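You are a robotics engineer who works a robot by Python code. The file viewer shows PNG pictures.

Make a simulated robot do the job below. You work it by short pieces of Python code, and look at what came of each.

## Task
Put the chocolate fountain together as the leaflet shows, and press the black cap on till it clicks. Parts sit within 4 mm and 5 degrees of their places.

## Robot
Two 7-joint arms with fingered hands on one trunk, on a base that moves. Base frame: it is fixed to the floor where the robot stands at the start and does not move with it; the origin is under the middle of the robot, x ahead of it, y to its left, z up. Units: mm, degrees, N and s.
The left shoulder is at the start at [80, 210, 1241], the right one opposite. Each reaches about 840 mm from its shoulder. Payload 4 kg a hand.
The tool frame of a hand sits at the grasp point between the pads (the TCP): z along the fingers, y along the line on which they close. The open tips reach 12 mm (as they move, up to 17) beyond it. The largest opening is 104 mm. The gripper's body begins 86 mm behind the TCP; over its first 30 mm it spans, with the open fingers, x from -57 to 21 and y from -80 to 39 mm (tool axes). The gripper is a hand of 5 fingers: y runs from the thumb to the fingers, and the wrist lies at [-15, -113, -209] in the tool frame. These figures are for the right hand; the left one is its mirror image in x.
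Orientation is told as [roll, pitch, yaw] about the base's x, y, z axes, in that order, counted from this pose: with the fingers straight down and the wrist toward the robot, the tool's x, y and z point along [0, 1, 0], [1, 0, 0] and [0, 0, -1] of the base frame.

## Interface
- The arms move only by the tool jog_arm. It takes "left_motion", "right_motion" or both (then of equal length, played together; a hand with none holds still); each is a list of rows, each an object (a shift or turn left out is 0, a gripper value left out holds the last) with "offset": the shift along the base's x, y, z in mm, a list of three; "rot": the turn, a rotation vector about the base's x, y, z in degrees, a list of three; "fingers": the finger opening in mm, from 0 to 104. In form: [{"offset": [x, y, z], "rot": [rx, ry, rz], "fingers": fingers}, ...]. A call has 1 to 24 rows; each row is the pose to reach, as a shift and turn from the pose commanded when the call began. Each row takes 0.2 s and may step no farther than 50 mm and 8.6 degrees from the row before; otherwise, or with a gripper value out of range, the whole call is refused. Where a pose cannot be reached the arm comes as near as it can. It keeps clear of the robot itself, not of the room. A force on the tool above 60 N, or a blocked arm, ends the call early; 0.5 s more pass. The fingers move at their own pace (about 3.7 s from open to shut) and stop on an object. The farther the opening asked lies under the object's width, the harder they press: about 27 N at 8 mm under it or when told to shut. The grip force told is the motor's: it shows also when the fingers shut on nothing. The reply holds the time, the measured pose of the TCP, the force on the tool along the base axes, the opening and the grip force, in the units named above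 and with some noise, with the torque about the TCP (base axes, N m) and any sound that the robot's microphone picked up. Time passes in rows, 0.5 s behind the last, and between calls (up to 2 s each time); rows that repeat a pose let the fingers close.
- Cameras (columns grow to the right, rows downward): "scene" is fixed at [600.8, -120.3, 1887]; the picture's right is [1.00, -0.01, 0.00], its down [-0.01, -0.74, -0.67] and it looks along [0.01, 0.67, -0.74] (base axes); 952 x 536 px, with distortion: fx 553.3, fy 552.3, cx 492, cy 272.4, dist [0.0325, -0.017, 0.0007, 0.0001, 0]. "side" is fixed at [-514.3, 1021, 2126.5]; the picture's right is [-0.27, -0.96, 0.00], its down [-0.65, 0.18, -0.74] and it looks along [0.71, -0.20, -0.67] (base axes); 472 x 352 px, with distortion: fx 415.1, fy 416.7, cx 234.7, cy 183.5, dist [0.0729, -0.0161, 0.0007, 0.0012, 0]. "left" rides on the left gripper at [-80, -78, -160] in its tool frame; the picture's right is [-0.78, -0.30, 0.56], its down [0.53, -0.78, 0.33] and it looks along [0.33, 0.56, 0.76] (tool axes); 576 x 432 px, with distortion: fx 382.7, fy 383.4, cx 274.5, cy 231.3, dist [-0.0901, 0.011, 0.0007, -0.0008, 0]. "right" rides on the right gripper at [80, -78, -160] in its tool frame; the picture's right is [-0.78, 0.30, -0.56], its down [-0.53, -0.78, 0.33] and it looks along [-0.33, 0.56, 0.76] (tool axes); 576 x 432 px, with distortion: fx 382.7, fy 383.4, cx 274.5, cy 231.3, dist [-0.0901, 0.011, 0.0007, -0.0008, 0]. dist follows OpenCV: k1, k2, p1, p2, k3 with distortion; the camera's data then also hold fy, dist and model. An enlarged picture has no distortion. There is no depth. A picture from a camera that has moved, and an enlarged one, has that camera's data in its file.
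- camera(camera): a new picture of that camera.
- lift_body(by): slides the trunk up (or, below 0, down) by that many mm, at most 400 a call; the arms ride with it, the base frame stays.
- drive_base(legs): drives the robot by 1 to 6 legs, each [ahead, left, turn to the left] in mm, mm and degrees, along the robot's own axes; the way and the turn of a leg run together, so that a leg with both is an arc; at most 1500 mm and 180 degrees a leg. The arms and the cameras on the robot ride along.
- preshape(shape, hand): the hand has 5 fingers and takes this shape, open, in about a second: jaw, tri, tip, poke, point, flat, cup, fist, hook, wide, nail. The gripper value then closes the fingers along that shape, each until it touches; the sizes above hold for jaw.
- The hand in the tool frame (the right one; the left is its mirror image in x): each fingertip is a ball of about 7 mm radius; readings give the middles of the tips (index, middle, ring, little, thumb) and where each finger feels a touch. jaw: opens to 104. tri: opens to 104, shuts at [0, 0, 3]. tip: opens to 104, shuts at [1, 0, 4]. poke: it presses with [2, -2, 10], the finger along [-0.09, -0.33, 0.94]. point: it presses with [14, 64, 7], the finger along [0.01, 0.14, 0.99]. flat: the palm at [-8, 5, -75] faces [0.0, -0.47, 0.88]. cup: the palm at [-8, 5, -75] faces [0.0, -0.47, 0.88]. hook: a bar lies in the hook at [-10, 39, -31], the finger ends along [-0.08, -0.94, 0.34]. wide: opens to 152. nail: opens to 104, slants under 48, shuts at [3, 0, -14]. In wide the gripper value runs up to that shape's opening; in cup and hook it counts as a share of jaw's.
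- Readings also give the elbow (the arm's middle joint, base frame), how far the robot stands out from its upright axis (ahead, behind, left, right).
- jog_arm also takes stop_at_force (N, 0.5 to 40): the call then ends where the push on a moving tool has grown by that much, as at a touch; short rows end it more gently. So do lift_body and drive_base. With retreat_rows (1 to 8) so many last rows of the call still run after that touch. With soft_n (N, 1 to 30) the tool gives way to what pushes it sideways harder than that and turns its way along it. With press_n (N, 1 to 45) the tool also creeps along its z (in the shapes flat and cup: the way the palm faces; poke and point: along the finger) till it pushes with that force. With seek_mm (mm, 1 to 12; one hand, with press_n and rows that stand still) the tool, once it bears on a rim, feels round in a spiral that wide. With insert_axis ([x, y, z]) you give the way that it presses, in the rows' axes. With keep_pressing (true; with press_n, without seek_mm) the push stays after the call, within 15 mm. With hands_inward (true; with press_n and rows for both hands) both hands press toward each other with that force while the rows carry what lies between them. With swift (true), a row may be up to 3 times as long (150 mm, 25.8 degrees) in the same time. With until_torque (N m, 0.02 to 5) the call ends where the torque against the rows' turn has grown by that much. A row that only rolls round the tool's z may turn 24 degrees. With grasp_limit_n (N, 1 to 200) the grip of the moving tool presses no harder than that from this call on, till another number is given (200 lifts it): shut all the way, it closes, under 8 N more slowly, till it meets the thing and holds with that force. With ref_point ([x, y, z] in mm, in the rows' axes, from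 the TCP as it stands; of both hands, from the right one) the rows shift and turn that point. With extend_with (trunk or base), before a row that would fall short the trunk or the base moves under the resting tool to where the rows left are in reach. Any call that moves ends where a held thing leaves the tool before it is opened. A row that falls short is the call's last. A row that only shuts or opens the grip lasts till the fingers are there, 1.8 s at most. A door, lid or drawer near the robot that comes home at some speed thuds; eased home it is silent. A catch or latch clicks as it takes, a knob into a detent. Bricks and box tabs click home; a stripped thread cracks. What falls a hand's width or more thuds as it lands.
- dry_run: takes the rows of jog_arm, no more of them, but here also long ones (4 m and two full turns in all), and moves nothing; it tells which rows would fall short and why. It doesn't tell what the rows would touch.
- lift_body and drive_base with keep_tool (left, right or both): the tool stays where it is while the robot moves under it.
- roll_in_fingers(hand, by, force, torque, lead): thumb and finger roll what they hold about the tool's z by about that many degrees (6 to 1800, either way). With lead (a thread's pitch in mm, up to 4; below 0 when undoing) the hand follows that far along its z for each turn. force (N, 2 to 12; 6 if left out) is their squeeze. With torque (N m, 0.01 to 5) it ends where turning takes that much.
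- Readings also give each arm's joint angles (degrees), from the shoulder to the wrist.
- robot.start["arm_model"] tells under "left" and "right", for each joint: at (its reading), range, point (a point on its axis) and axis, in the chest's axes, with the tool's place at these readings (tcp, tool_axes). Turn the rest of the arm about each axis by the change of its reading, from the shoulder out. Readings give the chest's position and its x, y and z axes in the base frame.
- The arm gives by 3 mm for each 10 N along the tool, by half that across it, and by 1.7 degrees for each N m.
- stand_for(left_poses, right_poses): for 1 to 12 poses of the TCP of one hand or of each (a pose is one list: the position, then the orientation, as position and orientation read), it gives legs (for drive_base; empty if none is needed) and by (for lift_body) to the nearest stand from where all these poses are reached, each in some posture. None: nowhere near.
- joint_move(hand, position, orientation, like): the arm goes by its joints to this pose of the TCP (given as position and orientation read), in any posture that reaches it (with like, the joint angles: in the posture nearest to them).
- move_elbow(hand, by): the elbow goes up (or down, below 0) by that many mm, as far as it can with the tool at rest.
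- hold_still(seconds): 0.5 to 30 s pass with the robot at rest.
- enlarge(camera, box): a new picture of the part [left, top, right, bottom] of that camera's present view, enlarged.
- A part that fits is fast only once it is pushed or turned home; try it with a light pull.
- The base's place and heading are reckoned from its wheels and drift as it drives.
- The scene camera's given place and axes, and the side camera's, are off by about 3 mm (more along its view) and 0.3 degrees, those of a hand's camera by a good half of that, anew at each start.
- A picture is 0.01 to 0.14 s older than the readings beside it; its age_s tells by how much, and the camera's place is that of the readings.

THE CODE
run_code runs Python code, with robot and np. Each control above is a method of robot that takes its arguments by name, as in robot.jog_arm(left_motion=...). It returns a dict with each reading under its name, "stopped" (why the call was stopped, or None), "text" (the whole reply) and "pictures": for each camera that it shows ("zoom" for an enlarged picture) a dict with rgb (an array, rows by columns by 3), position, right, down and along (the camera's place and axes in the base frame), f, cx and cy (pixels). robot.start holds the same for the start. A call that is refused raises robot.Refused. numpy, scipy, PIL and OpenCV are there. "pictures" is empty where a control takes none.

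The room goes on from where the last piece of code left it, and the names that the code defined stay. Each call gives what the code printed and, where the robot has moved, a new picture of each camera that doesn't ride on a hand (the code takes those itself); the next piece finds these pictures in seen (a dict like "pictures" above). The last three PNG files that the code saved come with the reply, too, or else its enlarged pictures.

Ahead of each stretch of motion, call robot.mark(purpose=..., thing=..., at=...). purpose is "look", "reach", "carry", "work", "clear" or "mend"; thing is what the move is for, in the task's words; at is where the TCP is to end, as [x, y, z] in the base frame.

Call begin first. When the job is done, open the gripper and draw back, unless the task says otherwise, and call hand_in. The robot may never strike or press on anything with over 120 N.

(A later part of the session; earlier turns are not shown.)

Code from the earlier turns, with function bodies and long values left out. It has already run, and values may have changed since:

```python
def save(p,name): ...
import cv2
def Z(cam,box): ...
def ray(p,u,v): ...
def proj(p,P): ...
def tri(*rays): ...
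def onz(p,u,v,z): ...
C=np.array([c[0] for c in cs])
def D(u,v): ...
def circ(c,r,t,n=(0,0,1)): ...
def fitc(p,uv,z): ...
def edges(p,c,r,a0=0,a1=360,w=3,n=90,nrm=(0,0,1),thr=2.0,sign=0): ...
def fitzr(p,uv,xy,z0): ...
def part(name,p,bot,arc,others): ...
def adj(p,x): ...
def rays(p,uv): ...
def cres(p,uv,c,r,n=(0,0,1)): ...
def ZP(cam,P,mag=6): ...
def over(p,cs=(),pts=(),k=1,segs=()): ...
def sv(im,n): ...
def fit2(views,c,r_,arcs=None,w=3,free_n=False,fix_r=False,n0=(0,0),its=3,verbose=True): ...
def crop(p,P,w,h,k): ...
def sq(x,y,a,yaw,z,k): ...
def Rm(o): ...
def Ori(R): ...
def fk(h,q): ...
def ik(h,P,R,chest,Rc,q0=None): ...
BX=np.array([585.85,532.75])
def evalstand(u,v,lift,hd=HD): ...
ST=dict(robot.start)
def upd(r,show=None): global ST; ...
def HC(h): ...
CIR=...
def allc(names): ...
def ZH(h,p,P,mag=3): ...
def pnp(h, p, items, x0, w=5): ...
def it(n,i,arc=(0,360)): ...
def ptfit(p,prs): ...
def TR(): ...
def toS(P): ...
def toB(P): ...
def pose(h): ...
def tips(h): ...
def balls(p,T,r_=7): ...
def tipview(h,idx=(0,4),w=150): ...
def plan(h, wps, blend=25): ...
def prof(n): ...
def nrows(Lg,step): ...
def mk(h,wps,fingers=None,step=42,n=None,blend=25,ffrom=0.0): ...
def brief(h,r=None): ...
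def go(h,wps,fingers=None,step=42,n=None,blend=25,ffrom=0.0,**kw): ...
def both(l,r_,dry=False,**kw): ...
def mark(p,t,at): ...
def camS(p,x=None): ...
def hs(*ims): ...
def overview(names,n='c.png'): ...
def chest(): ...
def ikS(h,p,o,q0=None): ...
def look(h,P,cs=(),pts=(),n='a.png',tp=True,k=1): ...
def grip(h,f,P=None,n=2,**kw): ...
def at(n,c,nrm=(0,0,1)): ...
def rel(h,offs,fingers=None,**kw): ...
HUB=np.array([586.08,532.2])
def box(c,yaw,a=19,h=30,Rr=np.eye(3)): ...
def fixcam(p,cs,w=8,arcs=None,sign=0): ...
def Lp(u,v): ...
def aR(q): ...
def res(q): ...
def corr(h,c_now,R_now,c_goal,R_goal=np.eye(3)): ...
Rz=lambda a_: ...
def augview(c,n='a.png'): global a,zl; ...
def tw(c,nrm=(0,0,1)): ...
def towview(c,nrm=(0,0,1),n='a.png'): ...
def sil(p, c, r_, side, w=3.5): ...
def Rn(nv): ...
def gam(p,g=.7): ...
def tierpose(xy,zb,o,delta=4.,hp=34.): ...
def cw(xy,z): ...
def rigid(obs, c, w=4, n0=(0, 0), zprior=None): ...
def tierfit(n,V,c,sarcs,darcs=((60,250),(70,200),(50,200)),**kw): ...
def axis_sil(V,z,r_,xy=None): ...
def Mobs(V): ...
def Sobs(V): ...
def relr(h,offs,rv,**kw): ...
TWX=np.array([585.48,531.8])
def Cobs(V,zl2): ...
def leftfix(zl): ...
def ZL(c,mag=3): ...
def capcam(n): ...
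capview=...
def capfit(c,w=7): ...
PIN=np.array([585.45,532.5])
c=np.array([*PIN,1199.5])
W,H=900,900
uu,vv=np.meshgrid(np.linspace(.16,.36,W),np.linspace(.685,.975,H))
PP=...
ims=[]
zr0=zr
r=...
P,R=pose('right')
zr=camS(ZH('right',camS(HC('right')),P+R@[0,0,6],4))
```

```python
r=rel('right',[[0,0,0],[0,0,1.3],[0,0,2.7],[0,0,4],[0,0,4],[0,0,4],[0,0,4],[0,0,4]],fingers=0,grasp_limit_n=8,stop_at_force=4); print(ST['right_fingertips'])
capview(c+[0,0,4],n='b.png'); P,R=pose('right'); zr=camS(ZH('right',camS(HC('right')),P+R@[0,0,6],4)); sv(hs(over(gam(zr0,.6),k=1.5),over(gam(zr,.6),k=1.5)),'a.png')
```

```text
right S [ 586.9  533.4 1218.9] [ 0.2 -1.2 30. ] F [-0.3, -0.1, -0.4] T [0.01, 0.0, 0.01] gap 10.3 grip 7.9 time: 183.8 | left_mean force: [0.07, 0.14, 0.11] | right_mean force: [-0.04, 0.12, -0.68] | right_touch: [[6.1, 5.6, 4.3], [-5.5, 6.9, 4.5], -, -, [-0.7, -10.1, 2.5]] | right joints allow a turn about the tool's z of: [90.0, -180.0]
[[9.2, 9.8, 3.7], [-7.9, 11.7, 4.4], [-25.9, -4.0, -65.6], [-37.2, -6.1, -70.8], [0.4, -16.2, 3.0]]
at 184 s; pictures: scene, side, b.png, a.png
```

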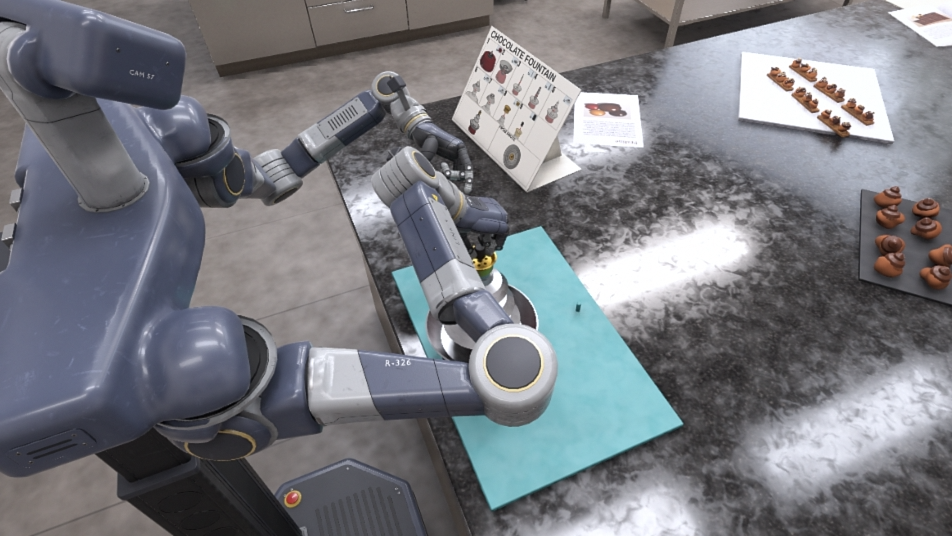

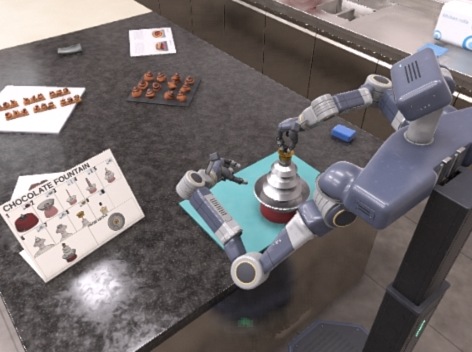

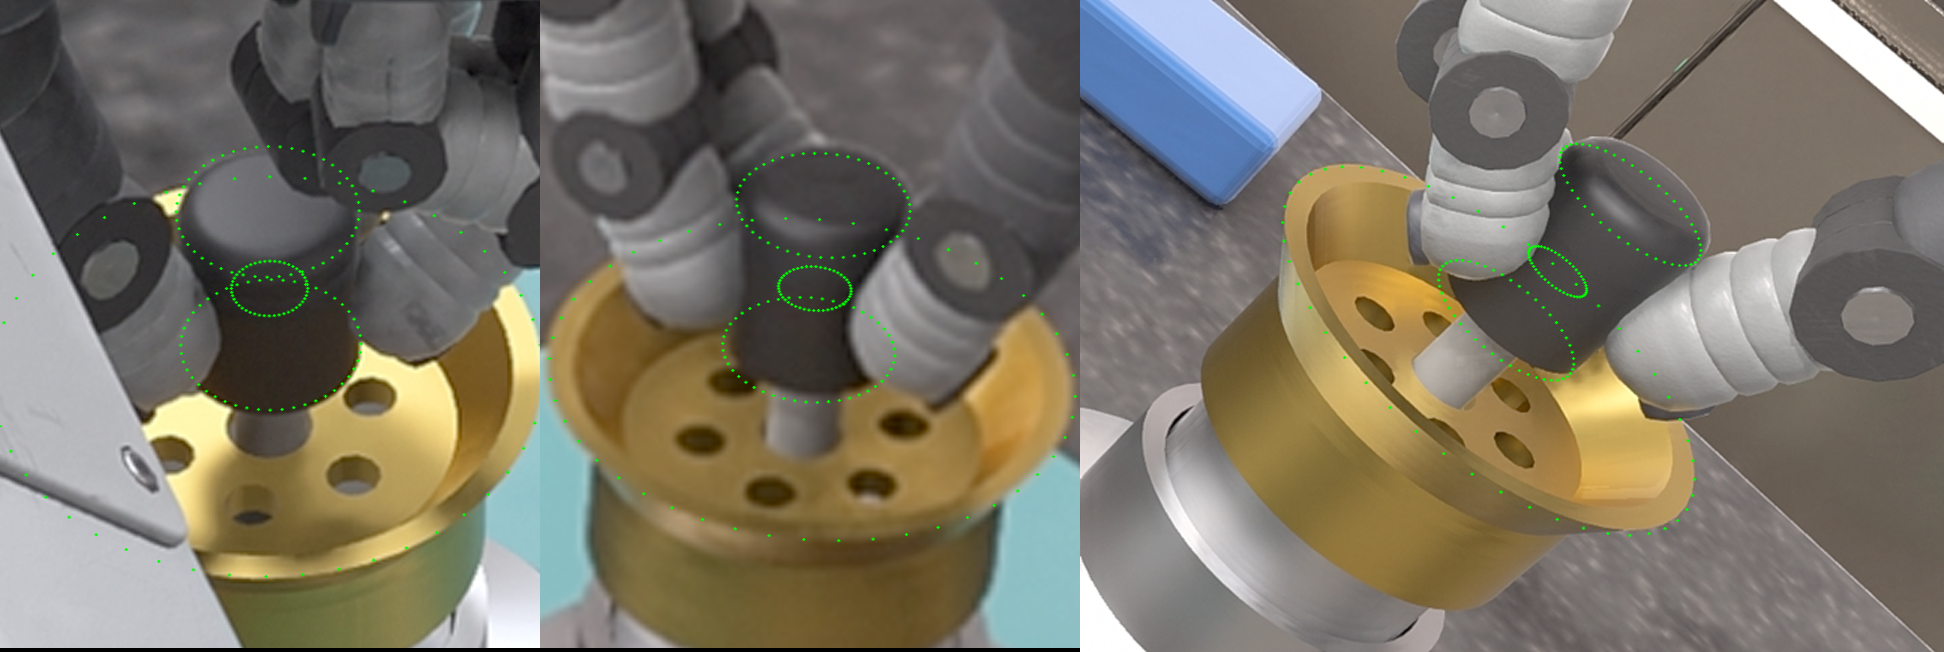

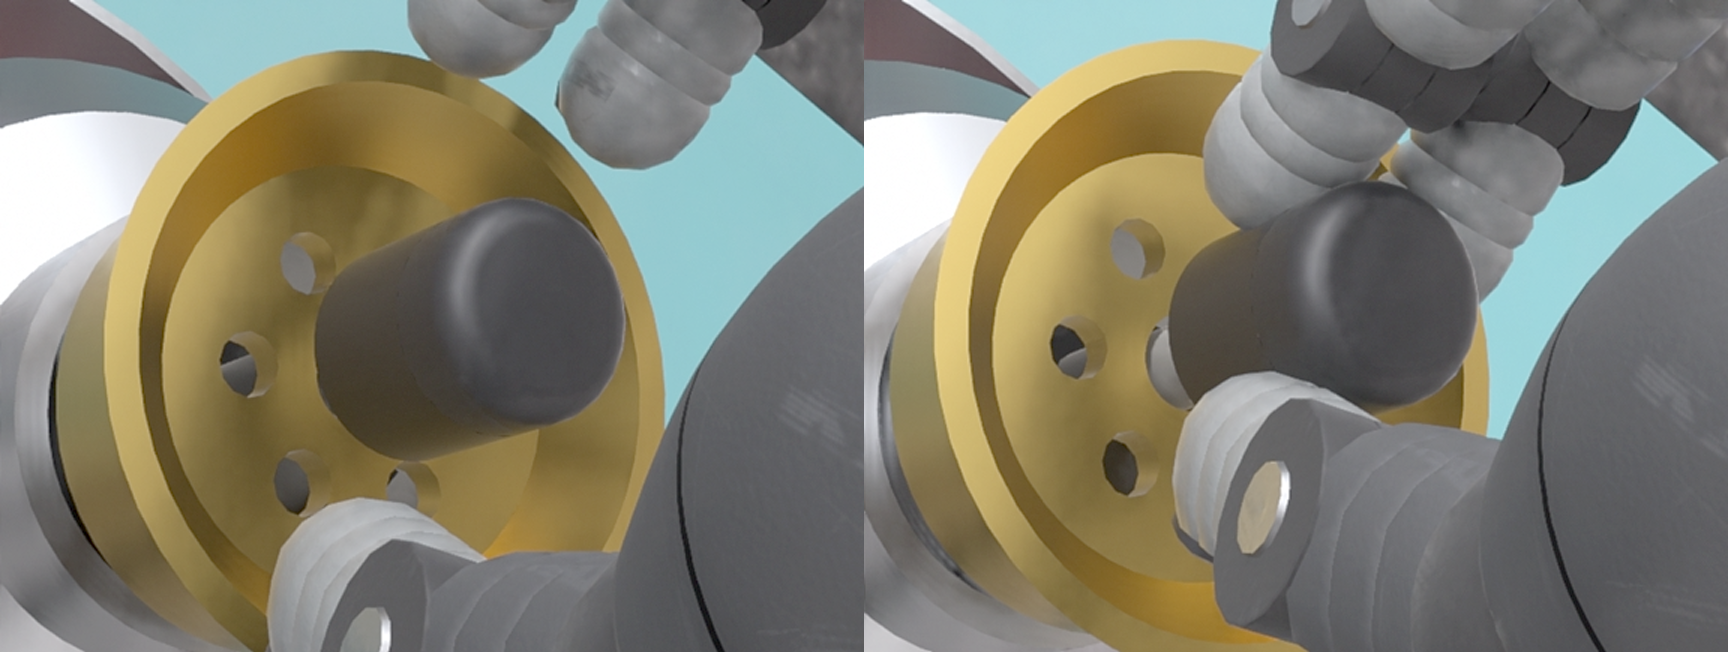

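```python
r=rel('right',[[0,0,-1.5],[0,0,-3],[0,0,-4.2],[0,0,-5.2],[0,0,-6]],stop_at_force=3)
mark('clear','black cap and finished fountain',[790,320,1250])
r=rel('right',[[0,0,0]],fingers=38,grasp_limit_n=200)
P,_=pose('right')
assert ST['right_finger_gap']>30
r=go('right',[([P[0],P[1],1285],None),([790,320,1250],[0,0,35])],fingers=90,step=38,blend=25,ffrom=.12)
def VV(z): 
    c=np.array([*BX,z]); return [ZP('scene',c),ZP('side',c)]
print('axis',BX)
V=VV(1190); print('crown'); cC,nC=rigid([(V[0],24.1,29.1,(130,410)),(V[0],0,23.03,(215,325)),(V[1],24.1,29.1,(30,280)),(V[1],0,23.03,(100,215))],np.array([585.2,532,1175.6]),w=5)
print('cap',axis_sil(V,1213,9.5,np.array([585.2,532.2])))
im1=hs(over(crop(V[0],[*BX,1190],300,300,2.6),at('crown',cC,nC)+at('cap',[*BX,1199.4])),over(crop(V[1],[*BX,1190],150,150,5.2),at('crown',cC,nC)+at('cap',[*BX,1199.4])))
res_={}
for n,z in(('S',1123.4),('M',1077.2),('L',1029.1)):
    V=VV(z+10); Cc=CIR[n]; print(n)
    res_[n]=rigid([(V[0],*Cc[0],(170,370)),(V[0],*Cc[3],(180,360)),(V[1],*Cc[0],(60,250)),(V[1],*Cc[3],(70,240))],np.array([585.5,532,z]),w=5)
V=VV(1010); print('bowl'); res_['bowl']=rigid([(V[0],42.1,110.2,(140,400)),(V[1],42.1,110.2,(30,280)),(V[0],3,82.7,(160,200)),(V[0],3,82.7,(-20,20))],np.array([*HUB,975.]),w=4)
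z=ZP('scene',[*BX,1070],3.2); d=ZP('side',[*BX,1070],3.6)
cs=sum([at(n,*res_[n])[:2 if n=='bowl' else 1] for n in res_],[])
sv(im1,'a.png'); sv(hs(over(crop(z,[*BX,1070],420,530,1.6),cs),over(crop(d,[*BX,1070],280,350,2.42),cs)),'b.png')
```

```text
right S [ 587.2  533.5 1215. ] [ 0.2 -1.2 30. ] F [0.6, 0.1, 1.6] T [0.0, 0.03, 0.02] gap 10.3 grip 8.1 time: 185.4 | right_touch: [[6.2, 6.2, 4.0], [-6.1, 6.4, 3.9], -, -, [-0.8, -9.9, 2.5]] | right joints allow a turn about the tool's z of: [90.0, -190.0] | stopped in row 5 (right hand): the force on the tool changed by as much as was asked; the commanded pose now lies on the row's line, as far along as the tool got
right S [ 586.7  533.1 1214.5] [ 0.2 -1.2 30. ] F [0.0, -0.1, -0.2] T [0.01, 0.01, 0.0] gap 36.5 grip 0.0 time: 187.0 | left_mean force: [0.04, 0.08, 0.04] | right_mean force: [0.22, 0.06, 0.97] | right joints allow a turn about the tool's z of: [90.0, -190.0]
right S [ 789.6  321.3 1248.9] [ 0.3  0.  35.2] F [-0.4, 0.8, -0.8] T [-0.03, -0.01, -0.02] gap 92.2 grip 0.0 time: 190.5 | right joints allow a turn about the tool's z of: [110.0, -100.0]
axis [585.85 532.75]
crown
pose [ 583.99  531.29 1175.6 ] lean [ 0.03 -0.15] [(40, 0.13), (40, 0.12), (35, 0.53), (40, 0.27)]
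  r 9.25 85.4 39.1  r 9.25 25.2 92.3cap [584.09886893 532.25655356]
S
pose [ 585.49  531.92 1123.35] lean [ 0.1 -0.1] [(39, 0.31), (39, 0.14), (39, 0.15), (36, 0.13)]
M
pose [ 585.88  532.41 1077.03] lean [0.71 0.85] [(40, 0.23), (35, 0.17), (38, 0.12), (23, 0.14)]
L
pose [ 585.27  532.14 1029.19] lean [-0.54  0.08] [(40, 0.22), (27, 0.28), (40, 0.23), (17, 0.59)]
bowl
pose [586.16 532.12 975.08] lean [ 0.01 -0.05] [(26, 0.23), (36, 0.15), (36, 0.19), (40, 0.13)]
at 191 s; pictures: scene, side, a.png, b.png
```

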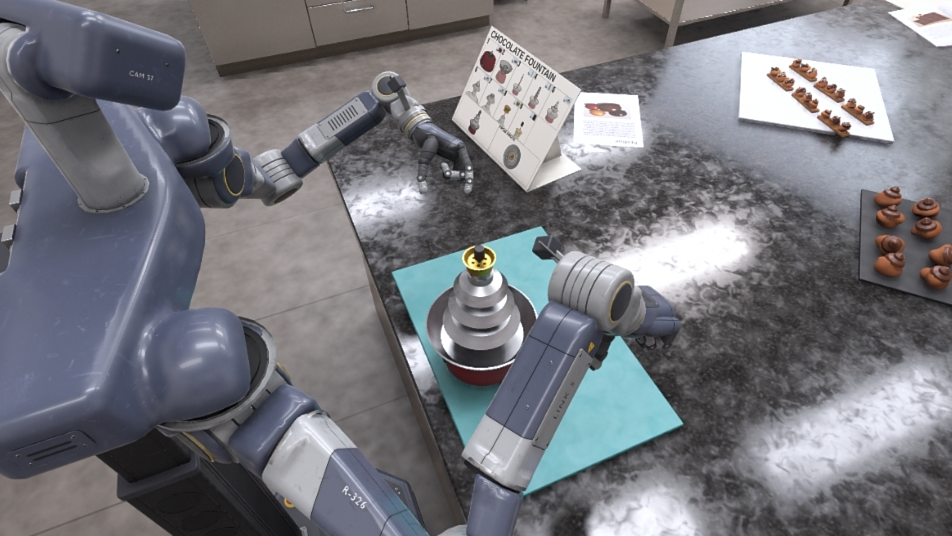

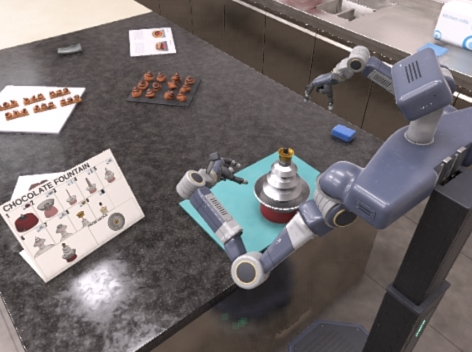

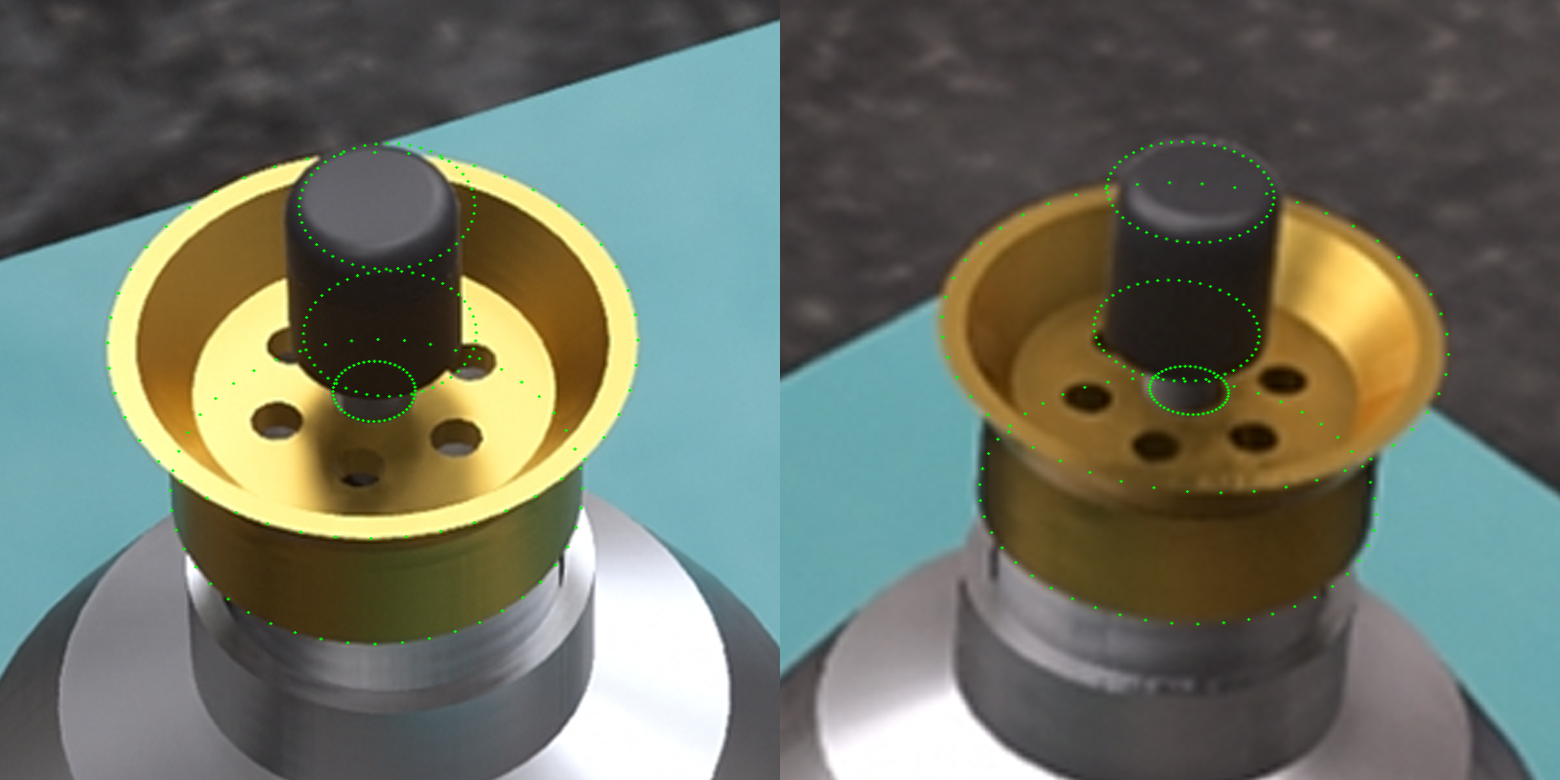

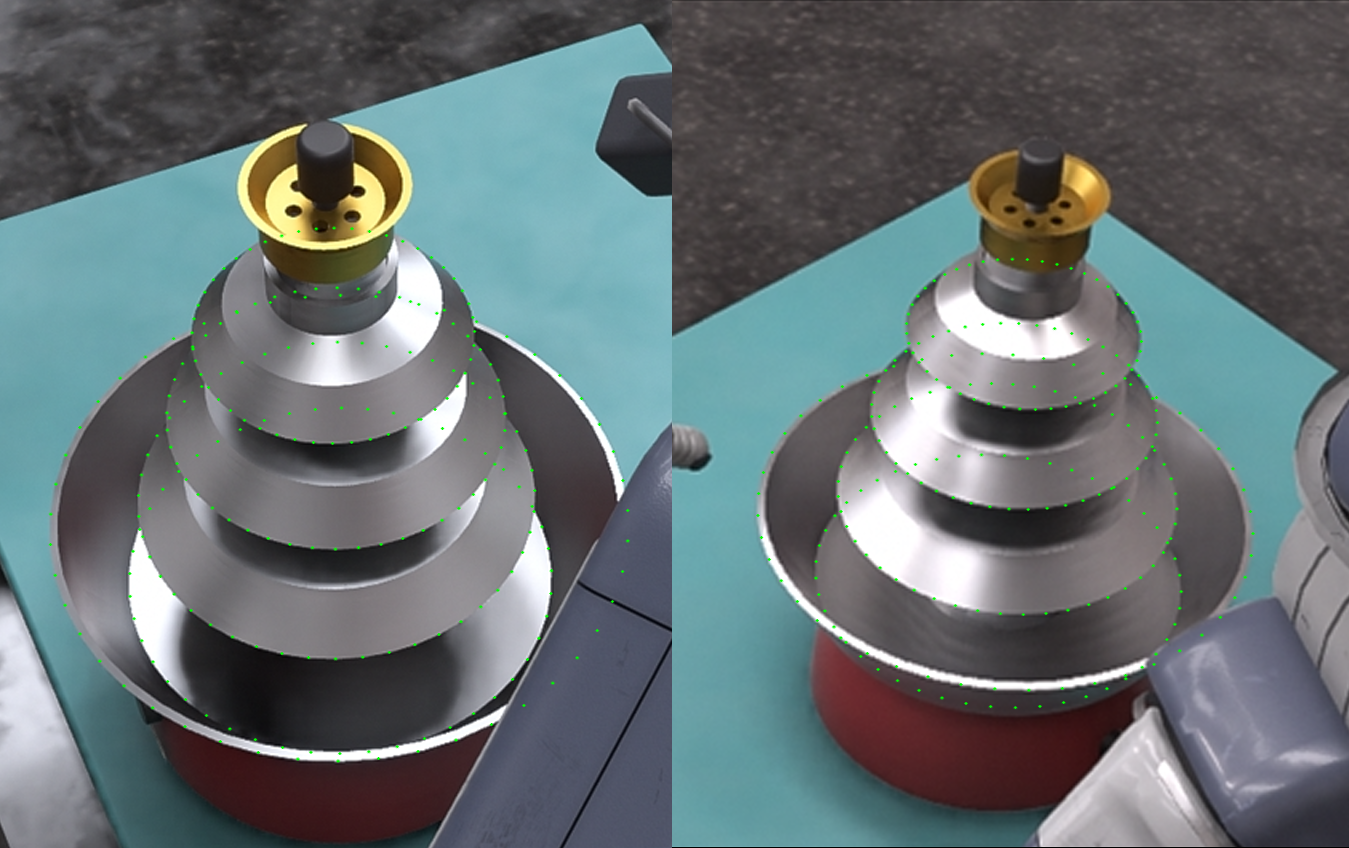

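Request:
hand_in()

```text
Handed in.
```

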